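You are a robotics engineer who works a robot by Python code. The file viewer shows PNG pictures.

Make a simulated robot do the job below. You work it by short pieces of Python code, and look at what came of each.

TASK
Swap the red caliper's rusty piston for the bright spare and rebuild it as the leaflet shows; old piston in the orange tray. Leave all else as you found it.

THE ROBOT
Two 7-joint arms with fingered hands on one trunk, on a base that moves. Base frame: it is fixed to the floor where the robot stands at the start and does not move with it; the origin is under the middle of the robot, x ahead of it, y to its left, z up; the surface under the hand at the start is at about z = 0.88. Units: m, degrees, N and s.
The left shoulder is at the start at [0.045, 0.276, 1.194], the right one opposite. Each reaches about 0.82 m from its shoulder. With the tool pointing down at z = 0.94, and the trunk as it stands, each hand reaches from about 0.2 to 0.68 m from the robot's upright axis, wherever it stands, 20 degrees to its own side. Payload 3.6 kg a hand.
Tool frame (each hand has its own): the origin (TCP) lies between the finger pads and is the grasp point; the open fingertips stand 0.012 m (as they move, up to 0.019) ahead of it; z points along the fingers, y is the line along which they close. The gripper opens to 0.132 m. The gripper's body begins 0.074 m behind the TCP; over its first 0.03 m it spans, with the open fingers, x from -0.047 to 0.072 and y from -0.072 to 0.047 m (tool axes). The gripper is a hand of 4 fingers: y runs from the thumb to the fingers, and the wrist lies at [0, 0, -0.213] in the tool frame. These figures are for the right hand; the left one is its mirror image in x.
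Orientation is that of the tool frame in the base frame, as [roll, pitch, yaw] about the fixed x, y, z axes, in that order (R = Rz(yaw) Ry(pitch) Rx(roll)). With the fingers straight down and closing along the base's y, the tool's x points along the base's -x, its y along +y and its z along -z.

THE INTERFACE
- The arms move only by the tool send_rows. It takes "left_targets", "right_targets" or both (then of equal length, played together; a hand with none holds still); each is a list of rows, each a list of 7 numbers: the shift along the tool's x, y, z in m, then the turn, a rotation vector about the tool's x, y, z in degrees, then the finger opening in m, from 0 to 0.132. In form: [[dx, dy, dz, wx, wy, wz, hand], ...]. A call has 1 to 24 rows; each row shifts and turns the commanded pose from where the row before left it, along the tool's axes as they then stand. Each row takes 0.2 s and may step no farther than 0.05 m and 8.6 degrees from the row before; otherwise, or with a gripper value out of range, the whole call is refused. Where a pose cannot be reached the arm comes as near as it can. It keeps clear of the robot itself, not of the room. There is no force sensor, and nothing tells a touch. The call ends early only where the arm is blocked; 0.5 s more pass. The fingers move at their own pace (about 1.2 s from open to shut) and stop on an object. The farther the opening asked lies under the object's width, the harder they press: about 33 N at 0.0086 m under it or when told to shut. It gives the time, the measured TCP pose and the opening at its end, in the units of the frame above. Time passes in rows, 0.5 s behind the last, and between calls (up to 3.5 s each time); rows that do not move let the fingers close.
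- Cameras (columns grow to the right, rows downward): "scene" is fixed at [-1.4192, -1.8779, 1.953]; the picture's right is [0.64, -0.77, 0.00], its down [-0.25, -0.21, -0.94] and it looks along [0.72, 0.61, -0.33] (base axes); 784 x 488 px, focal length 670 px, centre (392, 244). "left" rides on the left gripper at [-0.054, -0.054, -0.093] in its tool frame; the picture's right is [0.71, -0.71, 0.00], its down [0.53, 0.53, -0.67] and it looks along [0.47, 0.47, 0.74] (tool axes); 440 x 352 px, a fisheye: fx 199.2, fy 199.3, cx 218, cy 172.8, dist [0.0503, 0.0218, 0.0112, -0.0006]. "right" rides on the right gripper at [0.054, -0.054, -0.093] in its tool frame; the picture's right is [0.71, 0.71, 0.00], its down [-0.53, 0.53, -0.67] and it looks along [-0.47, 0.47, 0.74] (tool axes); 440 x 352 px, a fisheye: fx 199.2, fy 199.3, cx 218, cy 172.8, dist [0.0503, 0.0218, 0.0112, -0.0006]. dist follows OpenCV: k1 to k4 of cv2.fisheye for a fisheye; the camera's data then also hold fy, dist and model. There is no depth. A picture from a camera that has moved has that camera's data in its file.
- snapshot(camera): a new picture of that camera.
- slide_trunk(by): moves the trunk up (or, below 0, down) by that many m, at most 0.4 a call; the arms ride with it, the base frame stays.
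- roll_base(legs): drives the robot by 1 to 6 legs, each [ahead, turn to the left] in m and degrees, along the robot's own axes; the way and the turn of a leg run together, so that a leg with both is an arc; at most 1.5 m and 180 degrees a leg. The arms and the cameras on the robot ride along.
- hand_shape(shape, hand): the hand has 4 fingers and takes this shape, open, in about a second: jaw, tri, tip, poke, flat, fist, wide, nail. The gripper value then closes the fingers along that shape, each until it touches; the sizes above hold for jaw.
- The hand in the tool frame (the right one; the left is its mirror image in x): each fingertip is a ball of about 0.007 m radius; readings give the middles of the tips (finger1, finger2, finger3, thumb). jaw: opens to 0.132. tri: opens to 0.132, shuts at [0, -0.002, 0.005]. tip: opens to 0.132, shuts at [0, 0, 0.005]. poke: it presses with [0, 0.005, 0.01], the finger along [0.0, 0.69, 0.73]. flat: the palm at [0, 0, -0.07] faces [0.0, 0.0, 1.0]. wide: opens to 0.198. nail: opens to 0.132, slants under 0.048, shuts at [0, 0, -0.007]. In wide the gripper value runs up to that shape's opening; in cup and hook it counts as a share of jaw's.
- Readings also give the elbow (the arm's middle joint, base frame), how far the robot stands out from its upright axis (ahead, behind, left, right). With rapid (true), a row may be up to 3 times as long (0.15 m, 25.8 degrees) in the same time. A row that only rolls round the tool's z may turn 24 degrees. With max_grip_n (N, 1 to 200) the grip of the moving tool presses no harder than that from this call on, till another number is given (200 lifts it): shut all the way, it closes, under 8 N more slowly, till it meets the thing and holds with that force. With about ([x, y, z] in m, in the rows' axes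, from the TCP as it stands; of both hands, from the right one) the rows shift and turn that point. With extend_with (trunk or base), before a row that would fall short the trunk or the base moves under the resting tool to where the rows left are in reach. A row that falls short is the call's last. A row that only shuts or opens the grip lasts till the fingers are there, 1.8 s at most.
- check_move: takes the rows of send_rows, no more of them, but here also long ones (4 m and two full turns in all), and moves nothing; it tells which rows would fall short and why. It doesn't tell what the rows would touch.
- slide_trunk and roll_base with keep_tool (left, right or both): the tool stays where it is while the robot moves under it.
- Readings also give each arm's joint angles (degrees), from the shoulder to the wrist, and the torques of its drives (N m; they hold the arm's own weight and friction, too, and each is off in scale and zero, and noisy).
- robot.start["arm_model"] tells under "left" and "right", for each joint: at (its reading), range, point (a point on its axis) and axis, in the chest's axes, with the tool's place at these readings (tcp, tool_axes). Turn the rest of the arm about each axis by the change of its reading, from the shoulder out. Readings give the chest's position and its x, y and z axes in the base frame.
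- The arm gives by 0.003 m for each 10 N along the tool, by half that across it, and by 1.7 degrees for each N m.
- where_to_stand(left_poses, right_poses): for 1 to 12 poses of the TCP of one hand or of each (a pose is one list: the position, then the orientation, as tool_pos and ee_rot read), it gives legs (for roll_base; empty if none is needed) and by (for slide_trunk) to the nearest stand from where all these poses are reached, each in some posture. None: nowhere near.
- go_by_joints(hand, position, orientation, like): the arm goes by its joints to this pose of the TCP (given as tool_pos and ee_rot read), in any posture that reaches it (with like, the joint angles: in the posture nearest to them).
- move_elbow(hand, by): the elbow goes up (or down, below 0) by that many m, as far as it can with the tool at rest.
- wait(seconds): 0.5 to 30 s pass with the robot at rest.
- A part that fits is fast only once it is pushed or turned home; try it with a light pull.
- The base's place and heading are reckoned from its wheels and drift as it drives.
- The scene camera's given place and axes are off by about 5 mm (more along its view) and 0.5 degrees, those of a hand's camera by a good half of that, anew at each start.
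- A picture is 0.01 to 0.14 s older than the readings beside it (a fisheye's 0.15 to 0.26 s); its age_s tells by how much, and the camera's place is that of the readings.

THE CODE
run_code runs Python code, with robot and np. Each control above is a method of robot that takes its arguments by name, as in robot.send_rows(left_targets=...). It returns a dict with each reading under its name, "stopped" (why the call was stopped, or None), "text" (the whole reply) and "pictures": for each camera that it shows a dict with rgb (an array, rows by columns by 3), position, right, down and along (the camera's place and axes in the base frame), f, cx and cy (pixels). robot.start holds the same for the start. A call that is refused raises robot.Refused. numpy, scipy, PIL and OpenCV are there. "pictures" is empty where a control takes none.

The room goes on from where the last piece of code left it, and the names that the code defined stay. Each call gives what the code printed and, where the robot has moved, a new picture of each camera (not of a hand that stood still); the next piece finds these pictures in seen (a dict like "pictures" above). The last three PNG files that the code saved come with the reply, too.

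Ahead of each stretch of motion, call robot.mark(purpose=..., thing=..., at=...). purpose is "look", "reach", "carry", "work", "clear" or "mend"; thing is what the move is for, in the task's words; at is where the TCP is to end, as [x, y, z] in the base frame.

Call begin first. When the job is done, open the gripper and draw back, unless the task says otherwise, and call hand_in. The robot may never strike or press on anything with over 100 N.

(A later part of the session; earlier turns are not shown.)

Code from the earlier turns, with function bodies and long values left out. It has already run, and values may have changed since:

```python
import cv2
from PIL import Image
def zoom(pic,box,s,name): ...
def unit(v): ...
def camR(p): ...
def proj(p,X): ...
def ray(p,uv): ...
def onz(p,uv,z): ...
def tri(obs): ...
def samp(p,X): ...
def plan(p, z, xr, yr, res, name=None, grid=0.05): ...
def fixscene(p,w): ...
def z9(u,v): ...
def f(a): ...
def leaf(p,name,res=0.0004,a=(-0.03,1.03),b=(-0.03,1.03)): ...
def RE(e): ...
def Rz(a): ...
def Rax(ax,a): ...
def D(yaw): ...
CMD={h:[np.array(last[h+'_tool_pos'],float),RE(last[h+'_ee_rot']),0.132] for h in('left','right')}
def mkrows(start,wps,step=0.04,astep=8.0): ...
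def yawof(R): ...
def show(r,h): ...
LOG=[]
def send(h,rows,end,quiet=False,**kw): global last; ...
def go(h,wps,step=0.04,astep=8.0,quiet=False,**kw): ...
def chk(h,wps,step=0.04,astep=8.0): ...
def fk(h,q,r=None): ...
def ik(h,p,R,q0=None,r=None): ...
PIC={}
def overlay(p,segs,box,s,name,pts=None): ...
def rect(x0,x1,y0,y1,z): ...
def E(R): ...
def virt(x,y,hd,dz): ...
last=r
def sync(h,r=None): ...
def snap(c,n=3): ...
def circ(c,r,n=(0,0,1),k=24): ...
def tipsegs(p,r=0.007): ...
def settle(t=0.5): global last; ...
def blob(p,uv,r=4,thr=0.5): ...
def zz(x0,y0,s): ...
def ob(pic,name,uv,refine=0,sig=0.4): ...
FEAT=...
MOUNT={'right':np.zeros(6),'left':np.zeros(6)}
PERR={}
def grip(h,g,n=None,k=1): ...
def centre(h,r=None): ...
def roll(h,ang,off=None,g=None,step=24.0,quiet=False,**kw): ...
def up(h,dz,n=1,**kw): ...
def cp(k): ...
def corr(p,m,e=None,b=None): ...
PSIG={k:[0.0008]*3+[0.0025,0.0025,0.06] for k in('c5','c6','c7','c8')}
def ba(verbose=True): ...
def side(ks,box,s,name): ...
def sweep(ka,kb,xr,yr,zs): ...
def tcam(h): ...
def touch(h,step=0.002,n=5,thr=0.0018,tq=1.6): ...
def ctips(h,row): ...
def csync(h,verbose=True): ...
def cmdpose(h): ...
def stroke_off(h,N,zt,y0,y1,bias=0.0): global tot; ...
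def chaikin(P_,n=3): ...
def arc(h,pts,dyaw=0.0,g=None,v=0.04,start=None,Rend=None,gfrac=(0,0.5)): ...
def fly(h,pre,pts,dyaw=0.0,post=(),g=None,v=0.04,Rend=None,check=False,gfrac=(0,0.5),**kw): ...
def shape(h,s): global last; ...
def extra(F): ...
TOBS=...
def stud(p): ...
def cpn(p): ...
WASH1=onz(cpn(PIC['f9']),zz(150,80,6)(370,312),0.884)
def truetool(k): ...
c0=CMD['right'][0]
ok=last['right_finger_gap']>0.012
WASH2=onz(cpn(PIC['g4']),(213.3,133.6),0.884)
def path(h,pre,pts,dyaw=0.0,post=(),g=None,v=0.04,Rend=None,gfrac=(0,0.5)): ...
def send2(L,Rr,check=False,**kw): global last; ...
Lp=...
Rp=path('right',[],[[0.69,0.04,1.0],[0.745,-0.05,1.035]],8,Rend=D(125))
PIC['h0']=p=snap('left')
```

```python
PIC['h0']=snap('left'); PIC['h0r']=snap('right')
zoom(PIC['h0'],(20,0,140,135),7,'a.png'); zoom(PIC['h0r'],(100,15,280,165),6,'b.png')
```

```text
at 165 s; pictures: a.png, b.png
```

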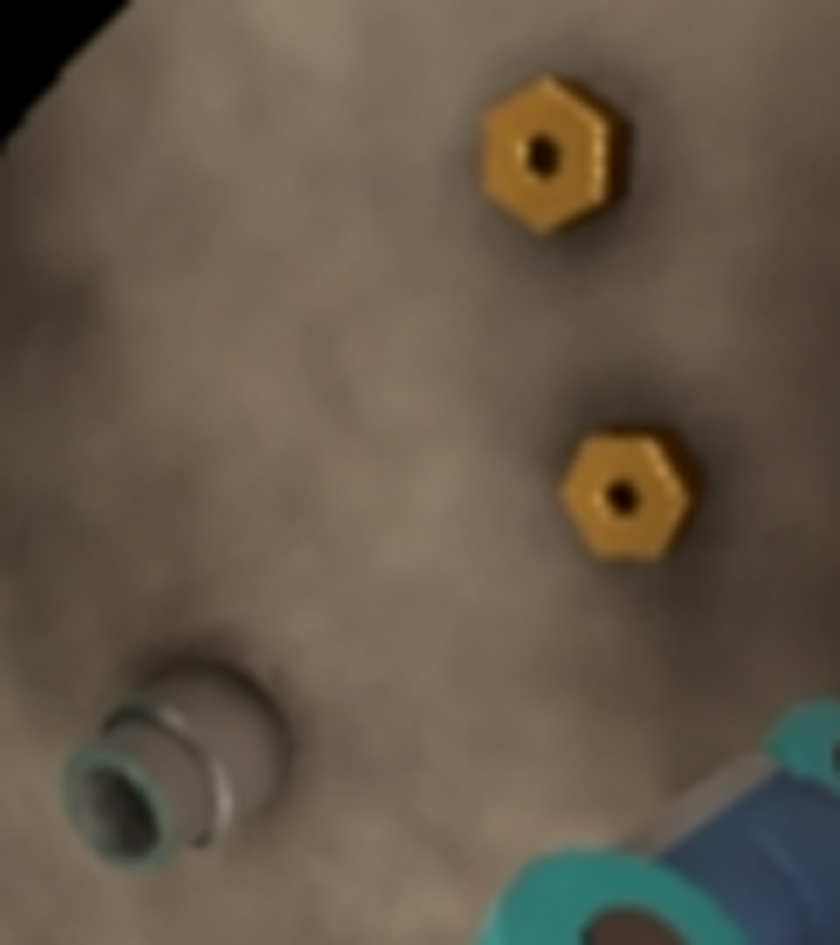

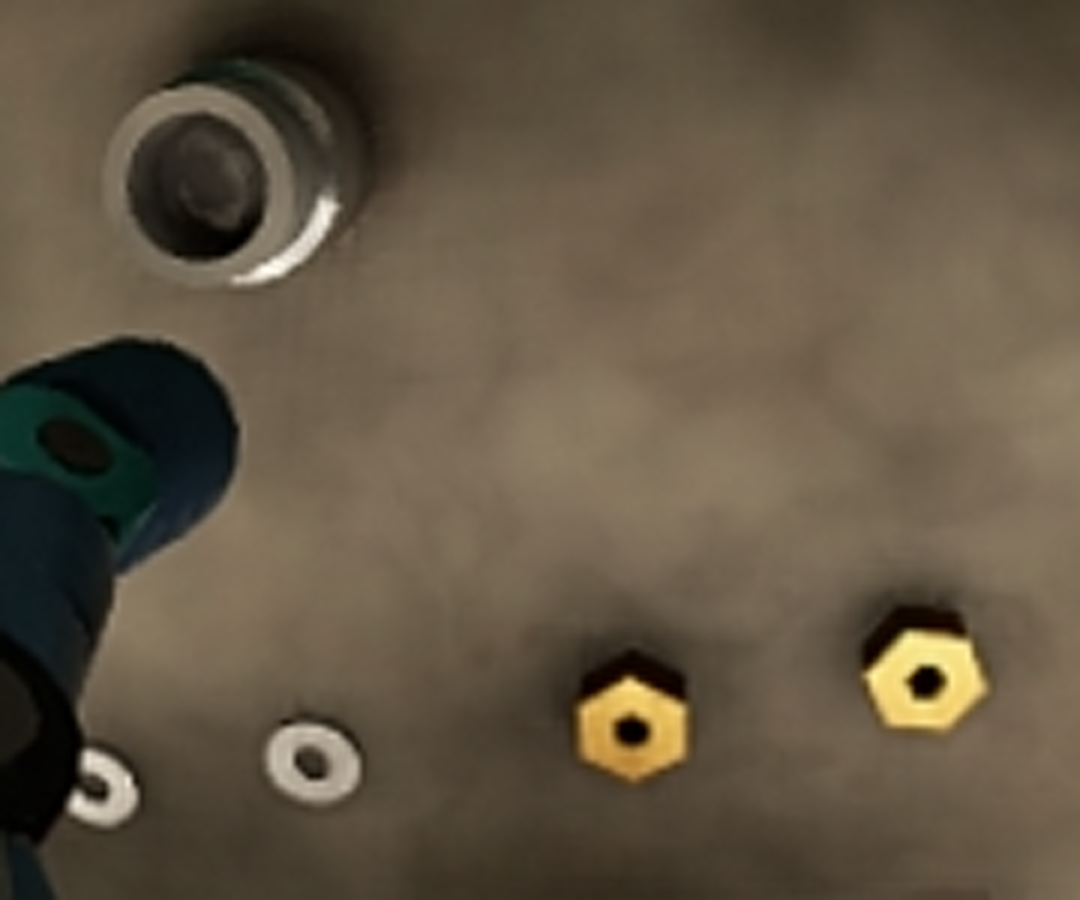

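```python
FEAT.update(N1=np.array([0.68,-0.09,0.896]),N2=np.array([0.68,-0.025,0.896]),W1=WASH1.copy(),W2=WASH2.copy())
z=zz(20,0,7); ob('h0','N1',z(543,157)); ob('h0','N2',z(623,496)); ob('h0','spare',z(118,806),0,0.5)
z=zz(100,15,6); ob('h0r','N1',z(926,681)); ob('h0r','N2',z(632,730)); ob('h0r','spare',z(197,186)); ob('h0r','W2',z(313,762)); ob('h0r','W1',z(94,787),0,0.7)
z=zz(120,130,5); ob('h0r','bBR',z(729,231),4); ob('h0r','bBL',z(122,311),4)
z=zz(140,60,5); ob('e8','N2',z(370,373)); ob('e8','N1',z(441,682))
ob('f9','W1',zz(150,80,6)(370,312)); ob('g4','W2',zz(150,80,5)(319,270)); ob('g4','N2',(332,113.5),0,1.0); ob('g4','bBL',(195,227),4,0.6)
z=zz(100,0,4); ob('h0','sR',z(457,109),6,0.3); ob('h0','sL',z(471,770),0,0.8)
ob('h0','bossB',z(394,330),0,0.7); ob('h0','bossF',z(531,327),0,0.7); ob('h0','bossLB',z(412,650),0,0.9); ob('h0','bossLF',z(527,650),0,0.9); ob('h0','brLB',z(413,763),0,0.8); ob('h0','brLF',z(528,762),0,0.8)
PSIG['e8']=[0.0008,0.0008,0.003]+[0.0025]*3
TOBS+=[('left',np.array([-0.0205,-0.021,0.005]),z(464,462),(0.8,3)),('left',np.array([0.0205,0.0208,0.005]),z(467,770),(0.8,2))]
ba()
tp,tR=truetool('h0'); print(tp.round(4),CMD['left'][0],PIC['h0']['tp'],yawof(tR),tR[:,2])
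```

```text
right [ 2.2 -0.2  7.5] [ 0.04 -0.25 -0.27] sd [0.3 0.4 0.6] [0.1  0.09 0.09]
left [ 2.1  0.6 -1.8] [ 0.06  0.11 -0.19] sd [0.4 0.7 0.8] [0.15 0.13 0.13]
base [0.0011 0.0001 0.0042 0.0002] cost 74.5 n 105
N1 [ 0.6798 -0.091   0.8948] [0.5 0.5 1. ]
N2 [ 0.6788 -0.0258  0.8948] [0.5 0.5 0.9]
W1 [0.6854 0.1169 0.8827] [1.6 1.1 2.9]
W2 [0.6784 0.0553 0.8826] [1.7 1.  3. ]
bBL [0.5895 0.1052 0.8946] [0.4 0.4 0.8]
bBR [ 0.5906 -0.104   0.8942] [0.3 0.3 0.8]
bFL [0.4804 0.105  0.8943] [0.5 0.5 0.8]
bFR [ 0.4815 -0.1041  0.8944] [0.4 0.4 0.8]
bossB [ 0.5429 -0.0354  1.0207] [0.3 0.3 0.7]
bossF [ 0.5193 -0.0356  1.0207] [0.3 0.4 0.7]
bossLB [0.5423 0.0369 1.0207] [0.4 0.4 0.7]
bossLF [0.5182 0.0363 1.0207] [0.4 0.4 0.7]
brLB [0.5466 0.0862 1.0078] [0.4 0.8 1.2]
brLF [0.5144 0.0865 1.0078] [0.5 0.8 1.2]
nL [0.5303 0.0728 1.0227] [0.3 0.5 0.7]
nR [ 0.5311 -0.0725  1.0228] [0.3 0.5 0.8]
sL [0.5304 0.073  1.0234] [0.3 0.3 0.6]
sR [ 0.5313 -0.072   1.0234] [0.2 0.3 0.6]
spare [0.8111 0.0141 0.9258] [0.6 0.7 1.1]
wL [0.5303 0.073  1.0085] [0.4 0.4 0.7]
wR [ 0.5314 -0.0722  1.0085] [0.4 0.3 0.7]
big res [('g4', 'bBL', array([ 0.3, -1.3]))]
[0.5313 0.0018 1.0646] [5.306e-01 3.000e-04 1.065e+00] [0.532  0.0013 1.0648] -44.961845632020534 [-2.60309680e-04 -8.33265458e-04 -9.99999619e-01]
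at 165 s; pictures: none, as the robot has not moved
```

```python
r=go('left',[([0.5302,-0.0008,1.032],None,None,2),([0.5302,-0.0008,1.021],None,None,2)])
r=grip('left',0.0,25,2)
PIC['h1']=p=snap('left'); zoom(p,(100,0,340,290),4,'a.png')
```

```text
left t 166.2 stop None pos [0.5312, 0.0011, 1.0209] err mm [ 1.   1.9 -0.1] rot [-179.9, 0.0, 134.9] yaw -45.1 gap 0.0693 
   q [99.3, 14.8, -72.6, 91.5, -82.9, 89.7, -48.9] tq [11.12, 2.66, 4.68, -2.86, -0.2, 0.28, -0.08] 
   tips [[-0.0404, -0.0002, 0.0043], [-0.0008, 0.0416, 0.0052], [0.0411, -0.0002, 0.0049], [0.0, -0.042, 0.0045]]
left t 168.3 stop None pos [0.5311, -0.0006, 1.0197] err mm [ 0.9  0.2 -1.3] rot [-180.0, -0.1, 134.9] yaw -45.1 gap 0.0432 
   q [99.3, 14.8, -72.6, 91.5, -83.0, 89.7, -48.9] tq [12.18, 3.37, 5.55, -2.63, -0.17, 0.31, -0.07] 
   tips [[-0.0291, -0.0001, 0.005], [0.0008, 0.0277, 0.0053], [0.0277, -0.0001, 0.0047], [-0.0002, -0.0253, 0.0057]]
at 168 s; pictures: scene, left, a.png
```

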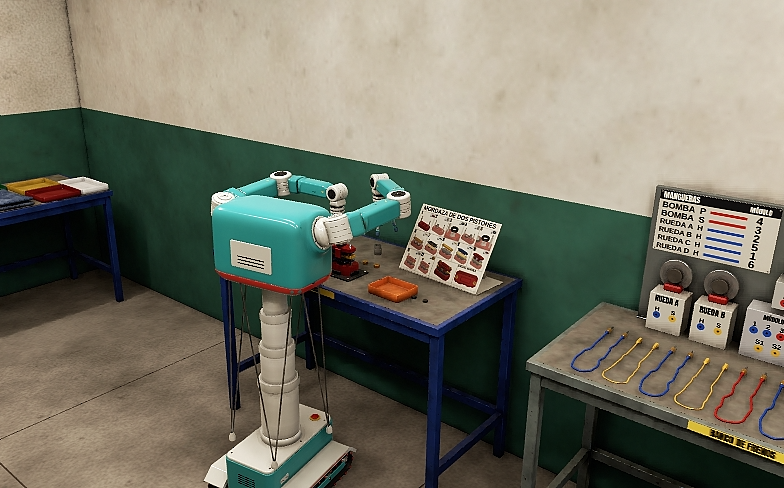

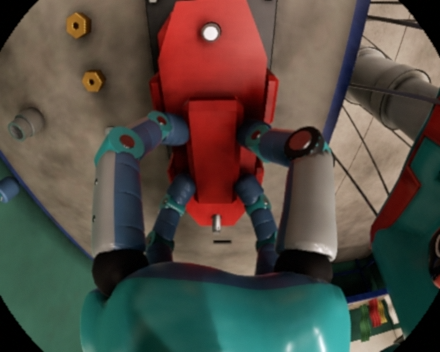

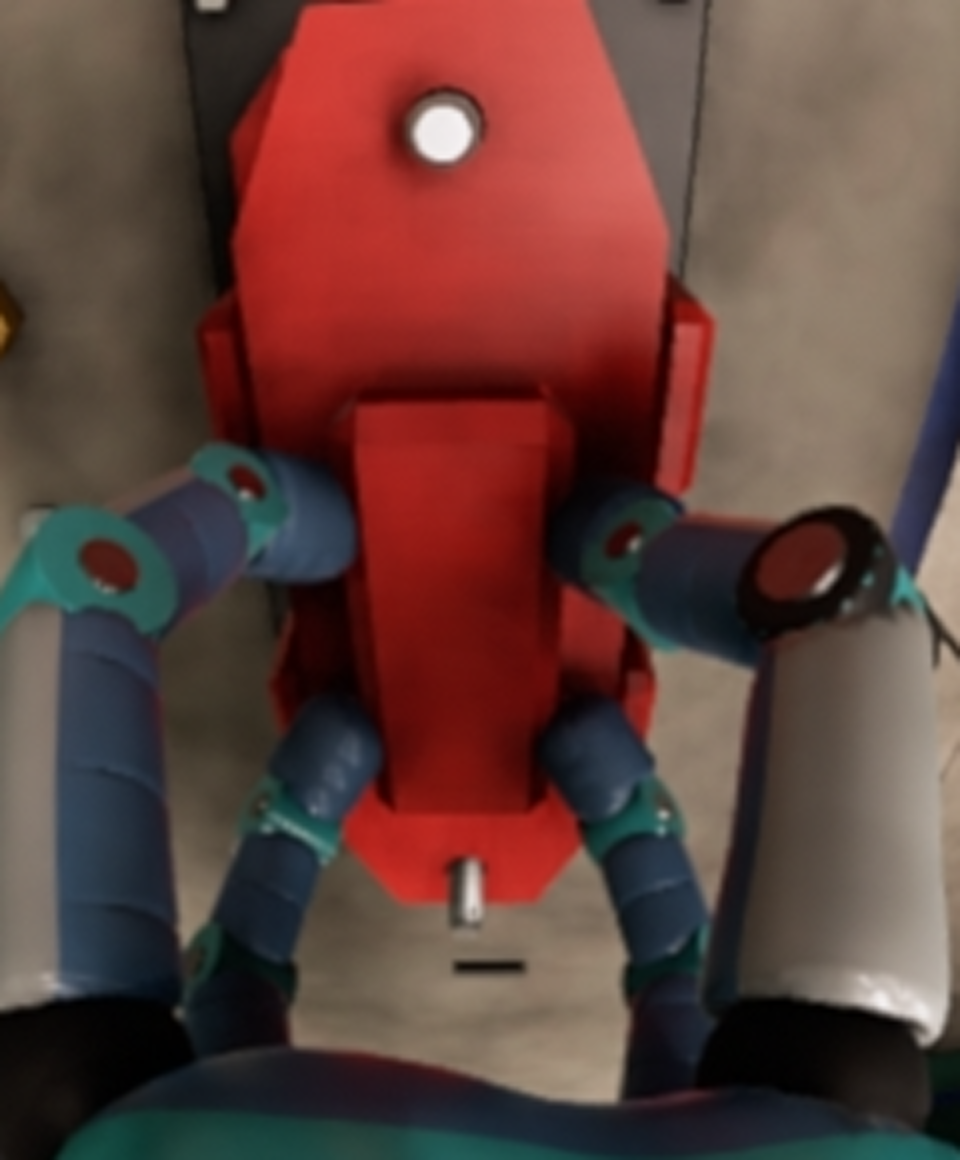

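```python
robot.mark(purpose='carry',thing='bridge',at=[0.62,0.30,0.94])
SEAT={'bridge':(CMD['left'][0].copy(),CMD['left'][1].copy())}
r=up('left',0.005,2)
if r['left_tool_pos'][2]-CMD['left'][0][2]>-0.003:
    r=go('left',[(CMD['left'][0]+[0,0,0.012],None,None,3),(CMD['left'][0]+[0,0,0.028],None,None,3),(CMD['left'][0]+[0,0,0.05],None,None,2),(None,None,None)])
PIC['h2']=p=snap('left'); zoom(p,(100,0,340,290),4,'a.png'); PIC['h2r']=snap('right'); zoom(PIC['h2r'],(120,130,320,300),5,'b.png')
```

```text
left t 169.2 stop None pos [0.5304, -0.0009, 1.0239] err mm [ 0.2 -0.1 -2.1] rot [-179.9, -0.1, 134.9] yaw -45.1 gap 0.0432 
   q [99.7, 14.8, -72.2, 91.2, -82.5, 90.0, -48.9] tq [13.32, 4.24, 6.64, -2.53, -0.13, 0.35, -0.05] 
   tips [[-0.0291, -0.0001, 0.005], [0.0008, 0.0277, 0.0053], [0.0277, -0.0001, 0.0047], [-0.0002, -0.0253, 0.0057]]
left t 172.1 stop None pos [0.5321, -0.0005, 1.0739] err mm [ 1.9  0.3 -2.1] rot [-179.9, -0.1, 134.9] yaw -45.1 gap 0.0432 
   q [104.1, 15.8, -68.2, 88.7, -78.1, 94.2, -50.3] tq [12.69, 4.32, 6.27, -3.41, -0.22, 0.32, -0.05] 
   tips [[-0.0291, -0.0001, 0.005], [0.0008, 0.0277, 0.0053], [0.0277, -0.0001, 0.0047], [-0.0002, -0.0253, 0.0057]]
at 172 s; pictures: scene, left, a.png, b.png
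```

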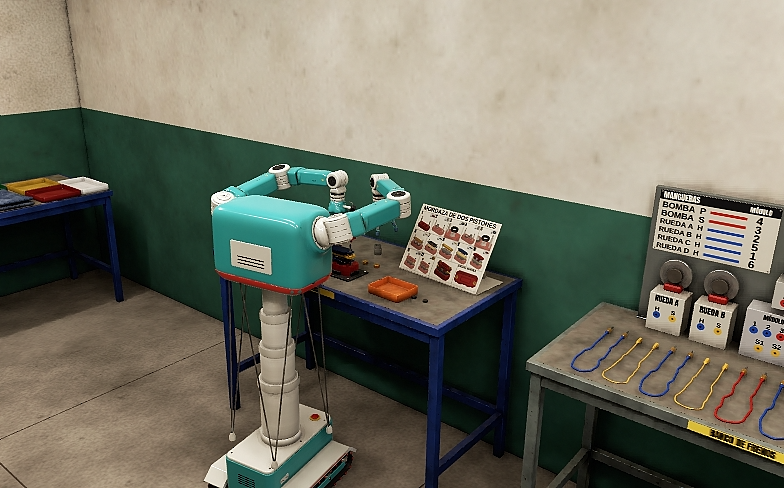

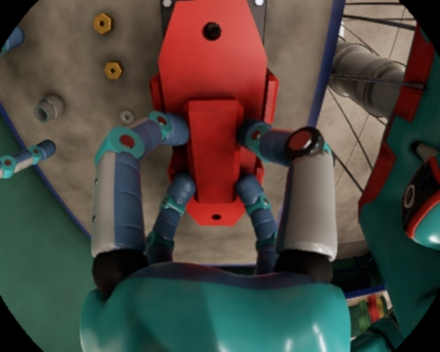

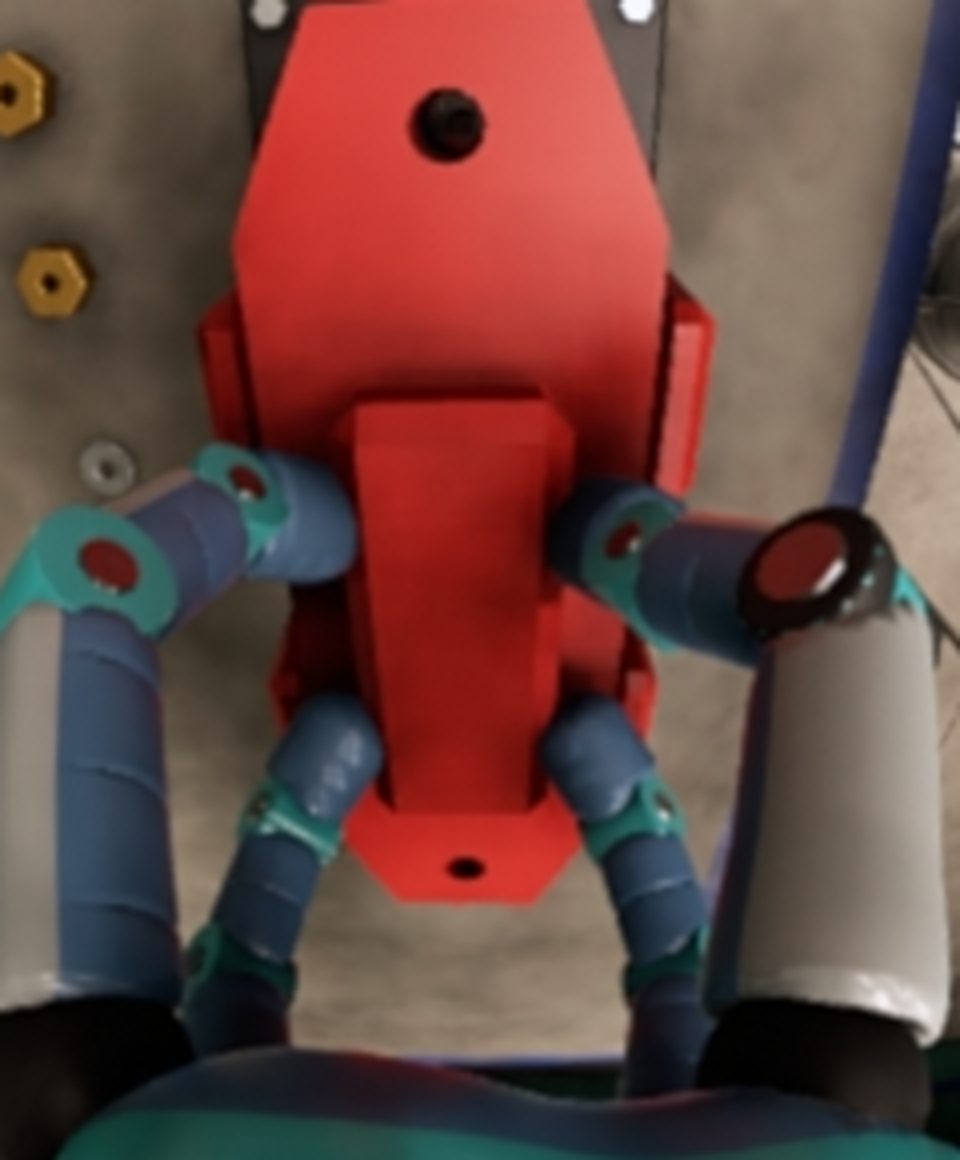

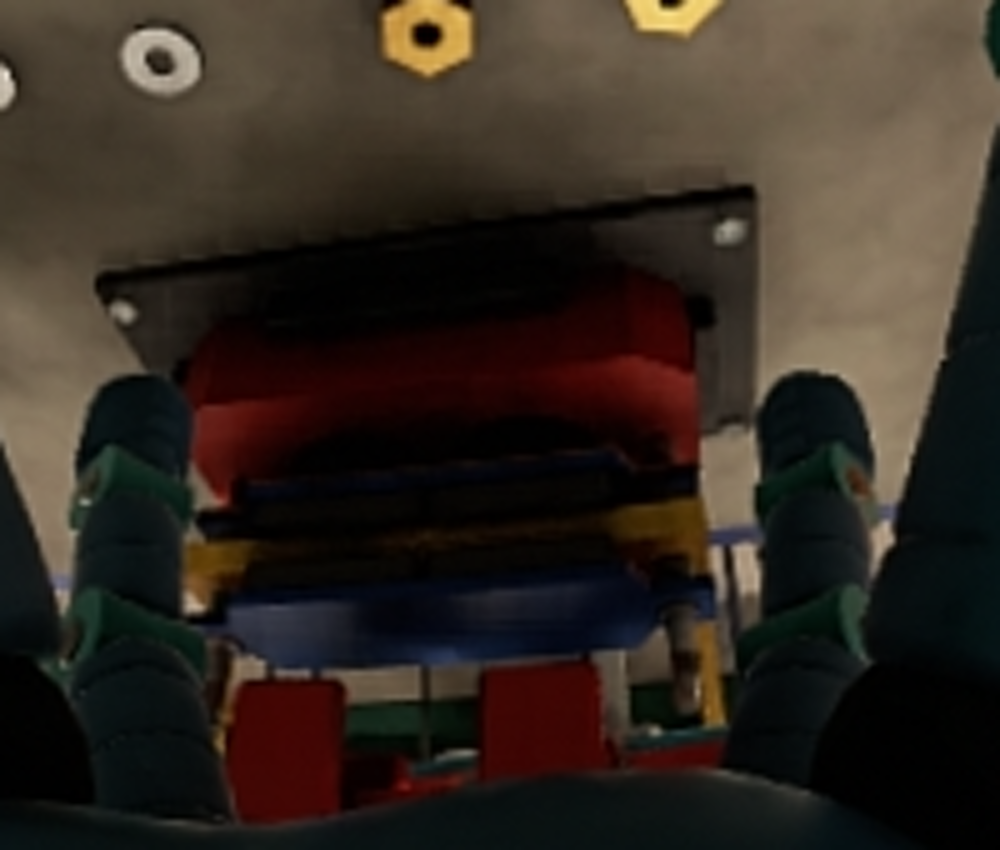

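```python
def onx(p,uv,x):
    d=ray(p,uv); return p['position']+d*(x-p['position'][0])/d[0]
z=zz(120,130,5); C=cp('h0r')
print('tab bottom seated',onx(C,z(305,508),0.5645).round(4),onx(C,z(530,486),0.5645).round(4))
print('tab bottom lifted',onx(C,z(290,683),0.5645).round(4),onx(C,z(540,666),0.5645).round(4))
def elev(p,x,yr,zr,res,name=None,gain=1.0,grid=0.01):
    ys=np.arange(yr[1],yr[0],-res); zs=np.arange(zr[1],zr[0],-res); Y,Z=np.meshgrid(ys,zs)
    im=samp(p,np.stack([np.full_like(Y,x),Y,Z],-1)); im=(255*np.clip(im/255.*gain,0,1)**0.6).astype(np.uint8).copy(); ov=im.copy()
    for q in np.arange(np.ceil(zr[0]/grid)*grid,zr[1],grid):
        r_=int(round((zr[1]-q)/res)); cv2.line(ov,(0,r_),(im.shape[1],r_),(0,255,255),1); 
        for m in(im,ov): cv2.putText(m,'%.2f'%q,(2,r_-2),0,0.4,(255,255,0),1)
    for q in np.arange(np.ceil(yr[0]/grid)*grid,yr[1],grid):
        c_=int(round((yr[1]-q)/res)); cv2.line(ov,(c_,0),(c_,im.shape[0]),(0,255,255),1)
        for m in(im,ov): cv2.putText(m,'%.2f'%q,(c_+2,12),0,0.4,(255,255,0),1)
    im=cv2.addWeighted(im,0.8,ov,0.2,0)
    if name: Image.fromarray(im).save(name)
    return im
PIC['h2r']=snap('right',8); PERR['h2r']=PERR['h0r']
for k in('position','right','down','along','tp'): PIC['h2r'][k]=PIC['h0r'][k]
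elev(cp('h2r'),0.5575,(-0.11,0.11),(0.90,1.03),0.00017,'a.png',1.6);
```

```text
tab bottom seated [0.5645 0.0356 0.9635] [ 0.5645 -0.0338  0.9626]
tab bottom lifted [0.5645 0.0336 1.0204] [ 0.5645 -0.035   1.0192]
at 172 s; pictures: a.png
```

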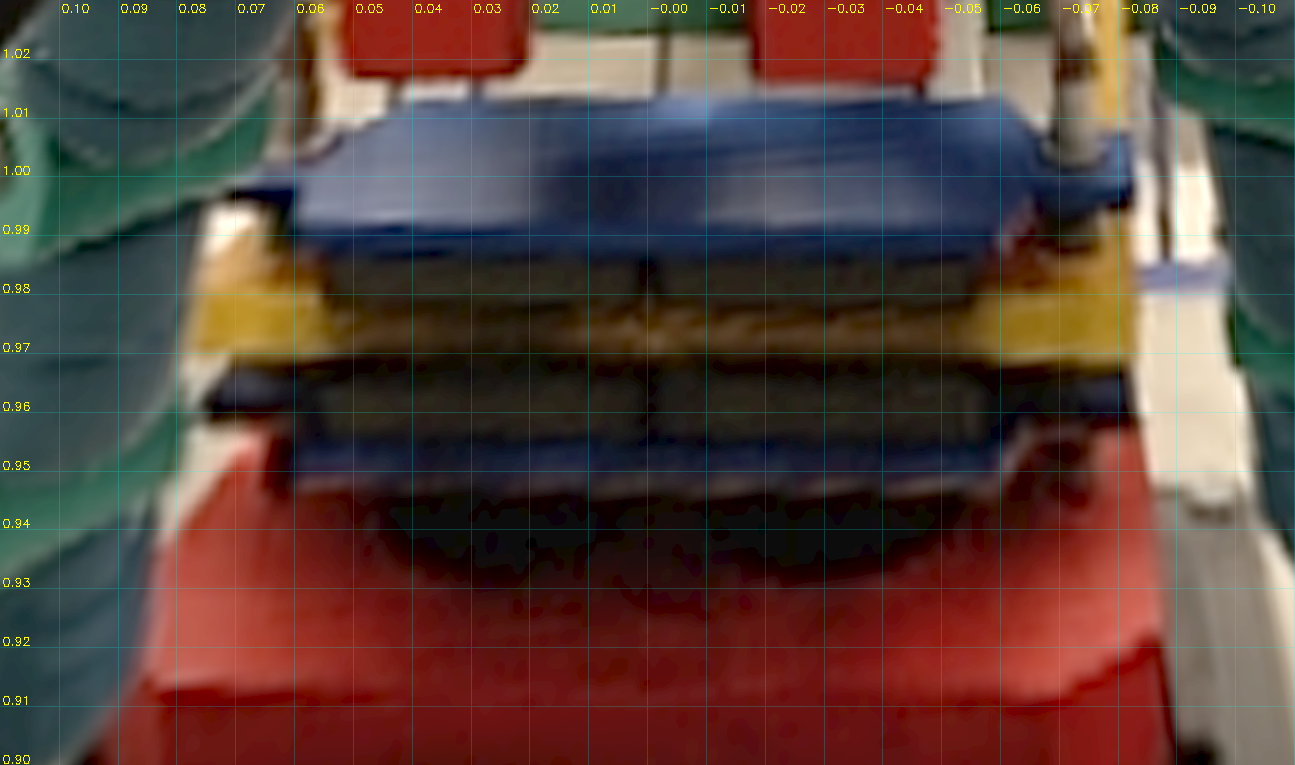

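```python
SPOT={'bridge':np.array([0.725,0.29])}
r=fly('left',[],[[0.535,0.12,1.085],[0.70,0.28,1.06],[0.725,0.29,0.99],[0.725,0.29,0.955]],0,post=[([0.725,0.29,0.945],None,None,2)],v=0.04)
t=touch('left',0.002,5,thr=0.0016,tq=1.6)
```

```text
left t 176.2 stop None pos [0.7255, 0.2904, 0.9444] err mm [ 0.5  0.4 -0.6] rot [-179.9, -0.1, 134.9] yaw -45.1 gap 0.0432 
   q [83.2, 33.5, -73.4, 57.7, -91.1, 86.9, -105.2] tq [17.67, 4.6, 5.16, -1.9, -0.12, 0.34, -0.06] 
   tips [[-0.0291, -0.0001, 0.005], [0.0008, 0.0277, 0.0053], [0.0277, -0.0001, 0.0047], [-0.0002, -0.0253, 0.0057]]
cmd 0.9430 [0.7264, 0.2901, 0.9429] de 0.5 dtq [-0.1 -0.7  0.   0.1 -0.1 -0.   0. ]
cmd 0.9410 [0.7253, 0.2899, 0.9403] de -0.1 dtq [-0.3 -0.7 -0.2  0.  -0.1 -0.1  0. ]
cmd 0.9390 [0.725, 0.2899, 0.9398] de 1.4 dtq [-1.7 -0.1 -0.8 -0.1 -0.2 -0.1  0.1]
at 178 s; pictures: scene, left
```

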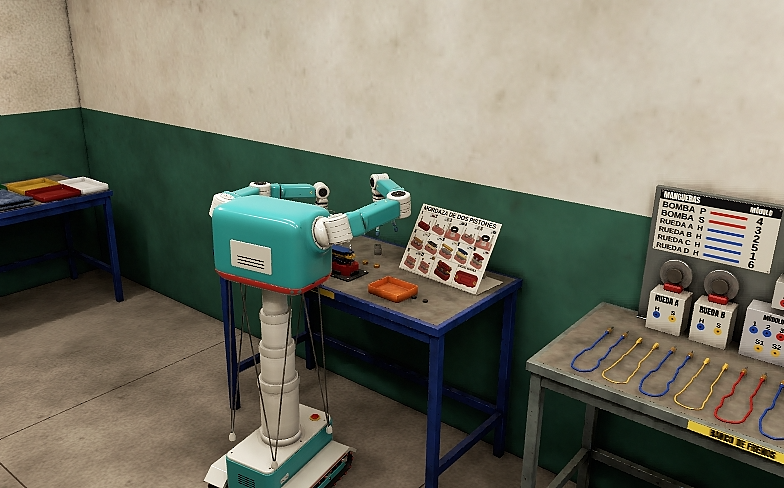

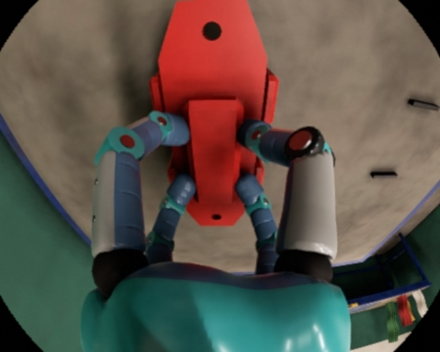

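```python
PUT={'bridge':(CMD['left'][0].copy(),CMD['left'][1].copy())}
PIC['h3']=snap('left')
robot.mark(purpose='clear',thing='bridge',at=[0.725,0.29,0.98])
r=grip('left',0.07,None,1)
PIC['h4']=snap('left')
robot.mark(purpose='reach',thing='outer pad',at=[0.5306,0.0003,0.994])
c0=CMD['left'][0]
r=fly('left',[(c0+[0,0,0.025],None,None)],[[0.72,0.285,1.05],[0.55,0.12,1.08],[0.5302,-0.0006,1.07],[0.5302,-0.0006,1.03]],0,g=0.105,post=[(None,None,None,2)],gfrac=(0,0.3))
PIC['i0']=p=snap('left'); zoom(p,(100,0,340,290),4,'a.png'); side(['h3','h4'],(120,0,320,250),3,'b.png')
```

```text
left t 179.5 stop None pos [0.724, 0.2912, 0.9381] err mm [-1.   1.2 -0.9] rot [-179.9, -0.1, 134.9] yaw -45.1 gap 0.0708 
   q [82.8, 33.3, -73.6, 57.5, -91.3, 86.4, -105.2] tq [15.15, 2.9, 3.67, -2.09, -0.19, 0.32, -0.06] 
   tips [[-0.0429, -0.0009, 0.0044], [-0.0002, 0.0414, 0.005], [0.0419, -0.0001, 0.0046], [0.0, -0.042, 0.0055]]
left t 183.2 stop None pos [0.5295, -0.0009, 1.0317] err mm [-0.7 -0.3  1.7] rot [-180.0, -0.1, 134.9] yaw -45.1 gap 0.1036 
   q [100.1, 14.8, -71.6, 91.1, -82.2, 90.7, -48.8] tq [11.05, 3.72, 4.83, -2.5, -0.23, 0.23, -0.04] 
   tips [[-0.0588, -0.0002, 0.0055], [-0.0002, 0.0592, 0.0058], [0.059, -0.0003, 0.0046], [0.0003, -0.0587, 0.0049]]
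at 183 s; pictures: scene, left, a.png, b.png
```

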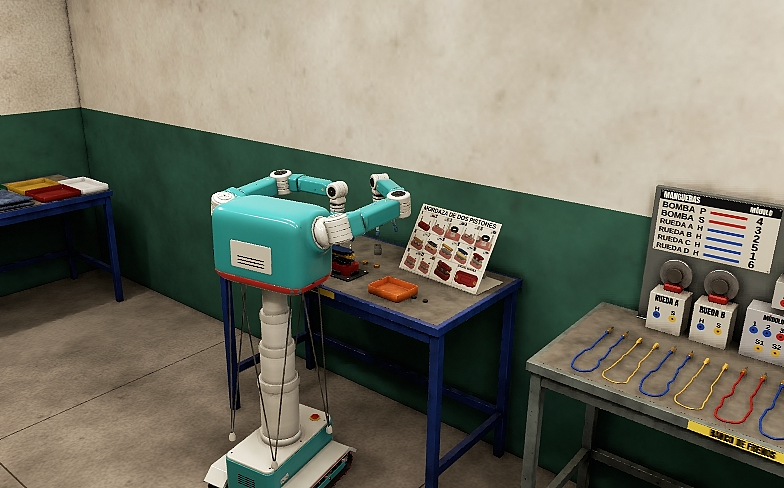

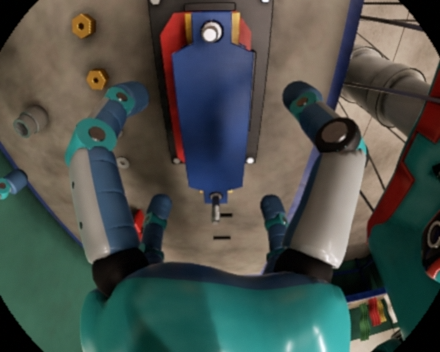

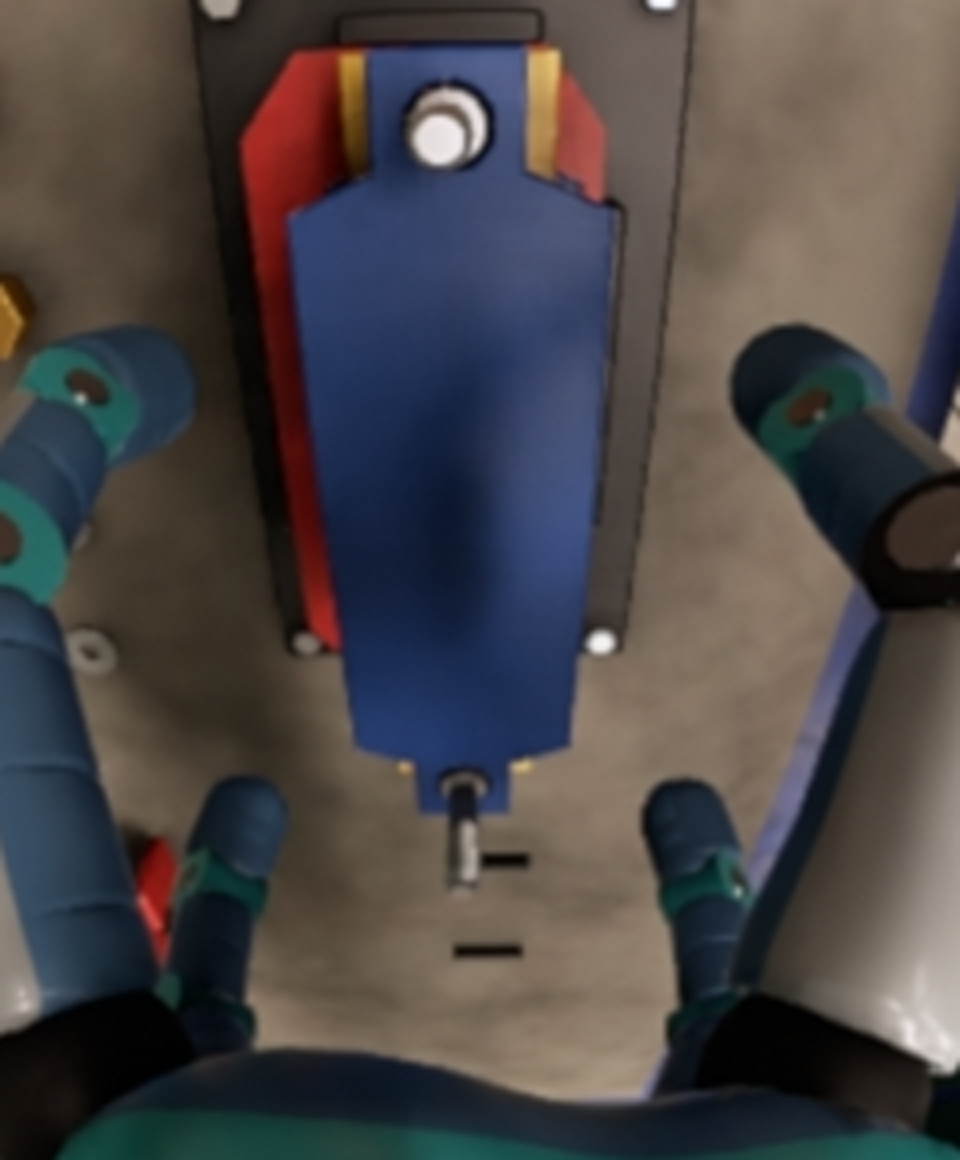

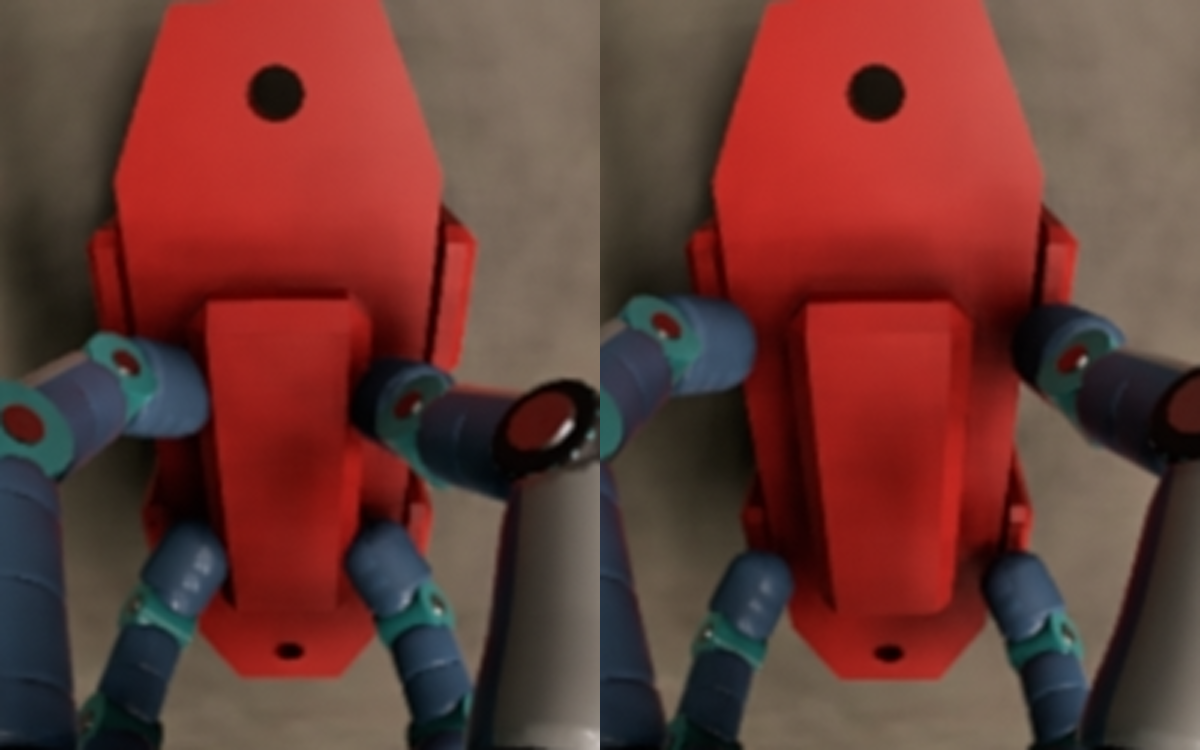

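```python
z=zz(100,0,4)
ob('i0','sR',z(438,137),7,0.3); ob('i0','sL',z(462,886),0,0.8); ob('i0','bFL',z(600,642),4); ob('i0','bBL',z(305,642),3,0.6); ob('i0','N1',(83.5,26),0,0.7); ob('i0','N2',(96.5,79),0,0.7)
ob('h1','sR',z(441,134),8,0.3); ob('h1','sL',z(467,922),0,0.8)
ob('h2','bBR',z(268,11),4,0.6); ob('h2','bFR',z(636,8),4,0.6); ob('h2','N2',z(51,284),0,0.5); ob('h2','N1',z(8,95),0,0.6); ob('h2','W2',z(107,467),0,0.5)
ba(False); print(MOUNT['left'].round(4),FEAT['sR'].round(4),FEAT['sL'].round(4))
for k in('i0','h1','h2'):
    tp,tR=truetool(k); print(k,tp.round(4),PIC[k]['tp'],round(yawof(tR),2),tR[:,2].round(4))
print(CMD['left'][0])
for q in(0.988,0.991,0.994): print(q,'far hole',onz(cp('i0'),z(464,785),q).round(4),'near',onz(cp('i0'),z(448,127),q).round(4),'corners',[onz(cp('i0'),z(*u),q).round(4)[:2] for u in((290,213),(612,207),(355,745),(570,744))])
plan(cp('i0'),0.991,(0.49,0.57),(-0.095,0.095),0.00015,'a.png',0.01);
```

```text
[ 0.0025  0.0007 -0.002   0.0016  0.0015 -0.0016] [ 0.5314 -0.072   1.0234] [0.5306 0.0729 1.0234]
i0 [ 5.3020e-01 -6.0000e-04  1.0304e+00] [ 5.2950e-01 -9.0000e-04  1.0317e+00] -45.09 [ 1.e-04 -4.e-04 -1.e+00]
h1 [5.3090e-01 7.0000e-04 1.0197e+00] [ 5.3110e-01 -6.0000e-04  1.0197e+00] -45.09 [-0.0038  0.0012 -1.    ]
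h2 [ 0.5331 -0.0018  1.0748] [ 5.3210e-01 -5.0000e-04  1.0739e+00] -45.01 [-0.0045  0.0038 -1.    ]
[ 5.302e-01 -6.000e-04  1.030e+00]
0.988 far hole [0.5307 0.0784 0.988 ] near [ 0.5316 -0.0718  0.988 ] corners [array([ 0.5575, -0.0592]), array([ 0.5053, -0.0595]), array([0.5577, 0.0635]), array([0.5042, 0.0633])]
0.991 far hole [0.5306 0.075  0.991 ] near [ 0.5315 -0.072   0.991 ] corners [array([ 0.5569, -0.0596]), array([ 0.5058, -0.0599]), array([0.557 , 0.0604]), array([0.5047, 0.0602])]
0.994 far hole [0.5305 0.0716 0.994 ] near [ 0.5314 -0.0721  0.994 ] corners [array([ 0.5562, -0.06  ]), array([ 0.5063, -0.0603]), array([0.5563, 0.0573]), array([0.5052, 0.0571])]
at 183 s; pictures: a.png
```

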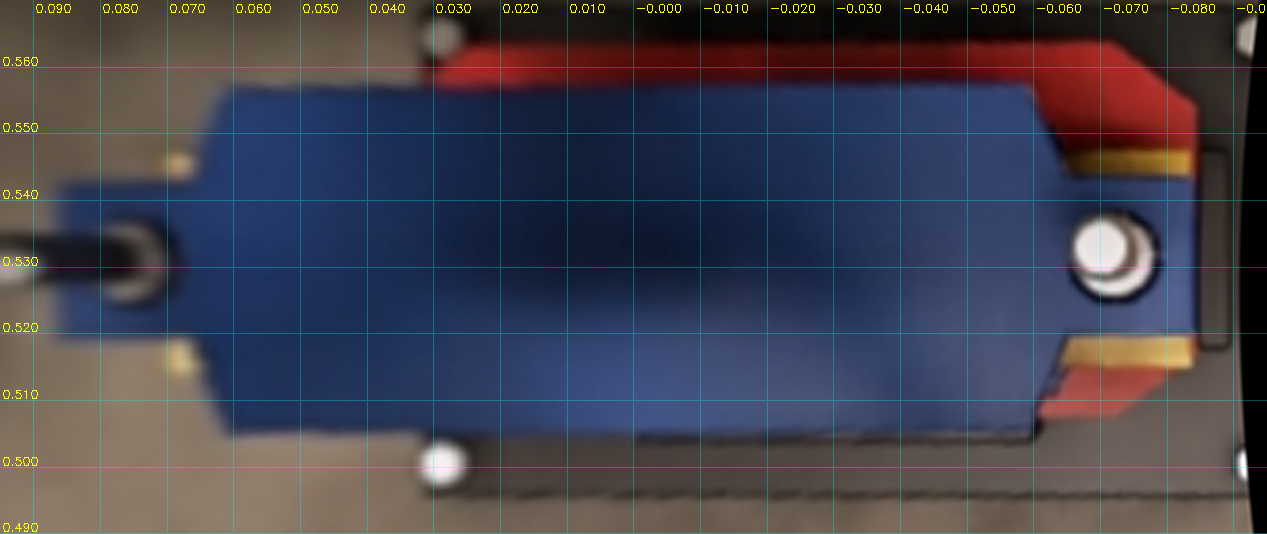

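```python
r=go('left',[([0.5306,0.0,1.005],None,None,2),([0.5306,0.0,0.9935],None,None,2)])
r=grip('left',0.0,20,2)
PIC['i1']=snap('left'); PIC['i1r']=snap('right')
SEAT['opad']=(CMD['left'][0].copy(),CMD['left'][1].copy())
robot.mark(purpose='carry',thing='outer pad',at=[0.615,0.29,0.90])
r=go('left',[(CMD['left'][0]+[0,0,0.006],None,None,2),(None,None,None)])
PIC['i2']=snap('left'); side(['i1','i2'],(110,0,330,260),3,'a.png'); PIC['i2r']=snap('right'); side(['i1r','i2r'],(140,180,300,300),4,'b.png')
```

```text
left t 184.3 stop None pos [0.5302, -0.0013, 0.9924] err mm [-0.4 -1.3 -1.1] rot [-179.9, -0.1, 134.9] yaw -45.1 gap 0.1036 
   q [96.9, 13.7, -74.7, 91.6, -85.5, 87.7, -48.5] tq [11.53, 2.77, 4.87, -2.49, -0.25, 0.25, -0.03] 
   tips [[-0.0588, -0.0002, 0.0055], [-0.0002, 0.0592, 0.0058], [0.059, -0.0003, 0.0046], [0.0003, -0.0587, 0.0049]]
left t 186.7 stop None pos [0.5303, -0.0011, 0.9923] err mm [-0.3 -1.1 -1.2] rot [-179.9, -0.1, 135.0] yaw -45.0 gap 0.0687 
   q [96.9, 13.7, -74.7, 91.8, -85.6, 87.6, -48.4] tq [11.16, 3.19, 4.93, -1.96, -0.06, 0.31, -0.04] 
   tips [[-0.0448, 0.0, 0.0047], [-0.0006, 0.043, 0.0052], [0.041, 0.0003, 0.0056], [0.0001, -0.0399, 0.0053]]
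left t 187.7 stop None pos [0.5302, 0.0004, 0.9976] err mm [-0.4  0.4 -1.9] rot [-179.8, -0.1, 134.9] yaw -45.1 gap 0.0688 
   q [97.3, 14.0, -74.3, 91.8, -85.1, 88.1, -48.6] tq [12.98, 3.88, 6.36, -2.22, -0.13, 0.4, -0.01] 
   tips [[-0.0448, 0.0, 0.0047], [-0.0006, 0.043, 0.0052], [0.041, 0.0003, 0.0056], [0.0, -0.039, 0.0051]]
at 188 s; pictures: scene, left, a.png, b.png
```

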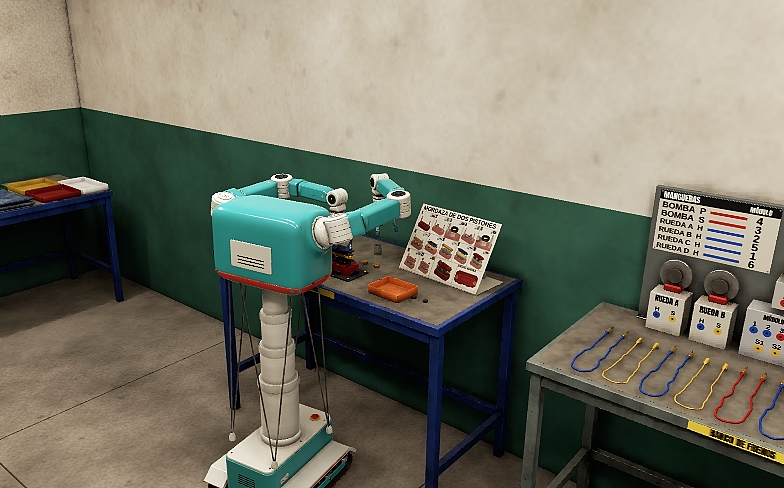

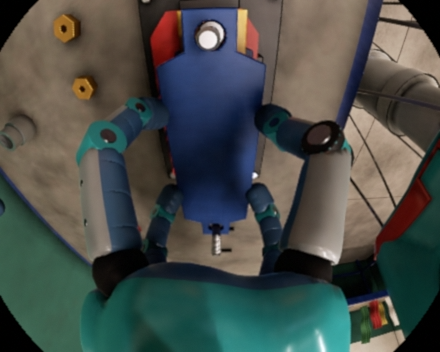

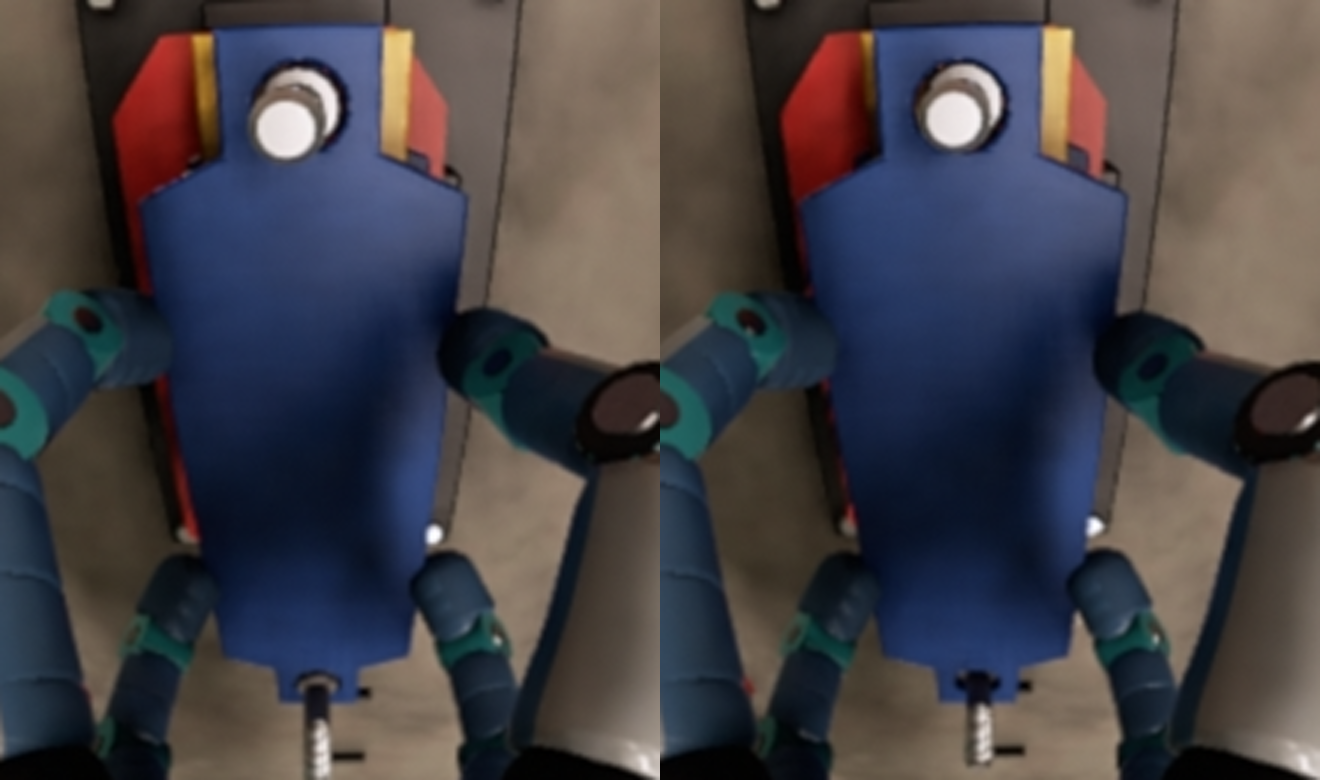

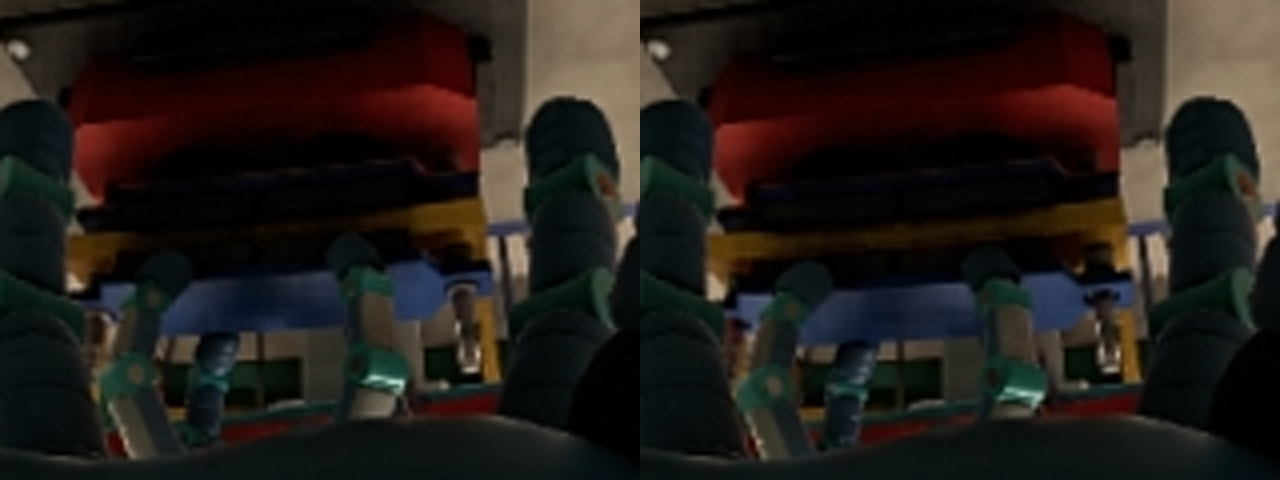

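```python
c0=CMD['left'][0]
r=go('left',[(c0+[0,0,0.02],None,None,2),(c0+[0,0,0.055],None,None,2)],quiet=True)
PIC['i3']=snap('left')
r=fly('left',[],[[0.535,0.10,1.07],[0.61,0.27,1.04],[0.615,0.29,0.96],[0.615,0.29,0.915]],0,post=[([0.615,0.29,0.902],None,None,2)],v=0.04)
t=touch('left',0.002,5,thr=0.0016,tq=1.5)
PIC['i4']=snap('left'); side(['i3','i4'],(110,0,330,260),3,'a.png')
```

```text
left t 192.5 stop None pos [0.6149, 0.2895, 0.9006] err mm [-0.1 -0.5 -1.4] rot [-179.9, -0.2, 135.0] yaw -45.0 gap 0.0686 
   q [73.9, 48.8, -74.2, 94.7, -95.6, 82.6, -85.0] tq [14.04, 4.17, 6.09, -1.26, -0.25, 0.26, -0.08] 
   tips [[-0.0448, 0.0, 0.0047], [-0.0006, 0.043, 0.0052], [0.0397, 0.0002, 0.0055], [0.0, -0.039, 0.0051]]
cmd 0.9000 [0.6146, 0.2897, 0.9005] de 1.9 dtq [-0.7 -0.9 -1.  -0.4 -0.1  0.1  0.1]
at 193 s; pictures: scene, left, a.png
```

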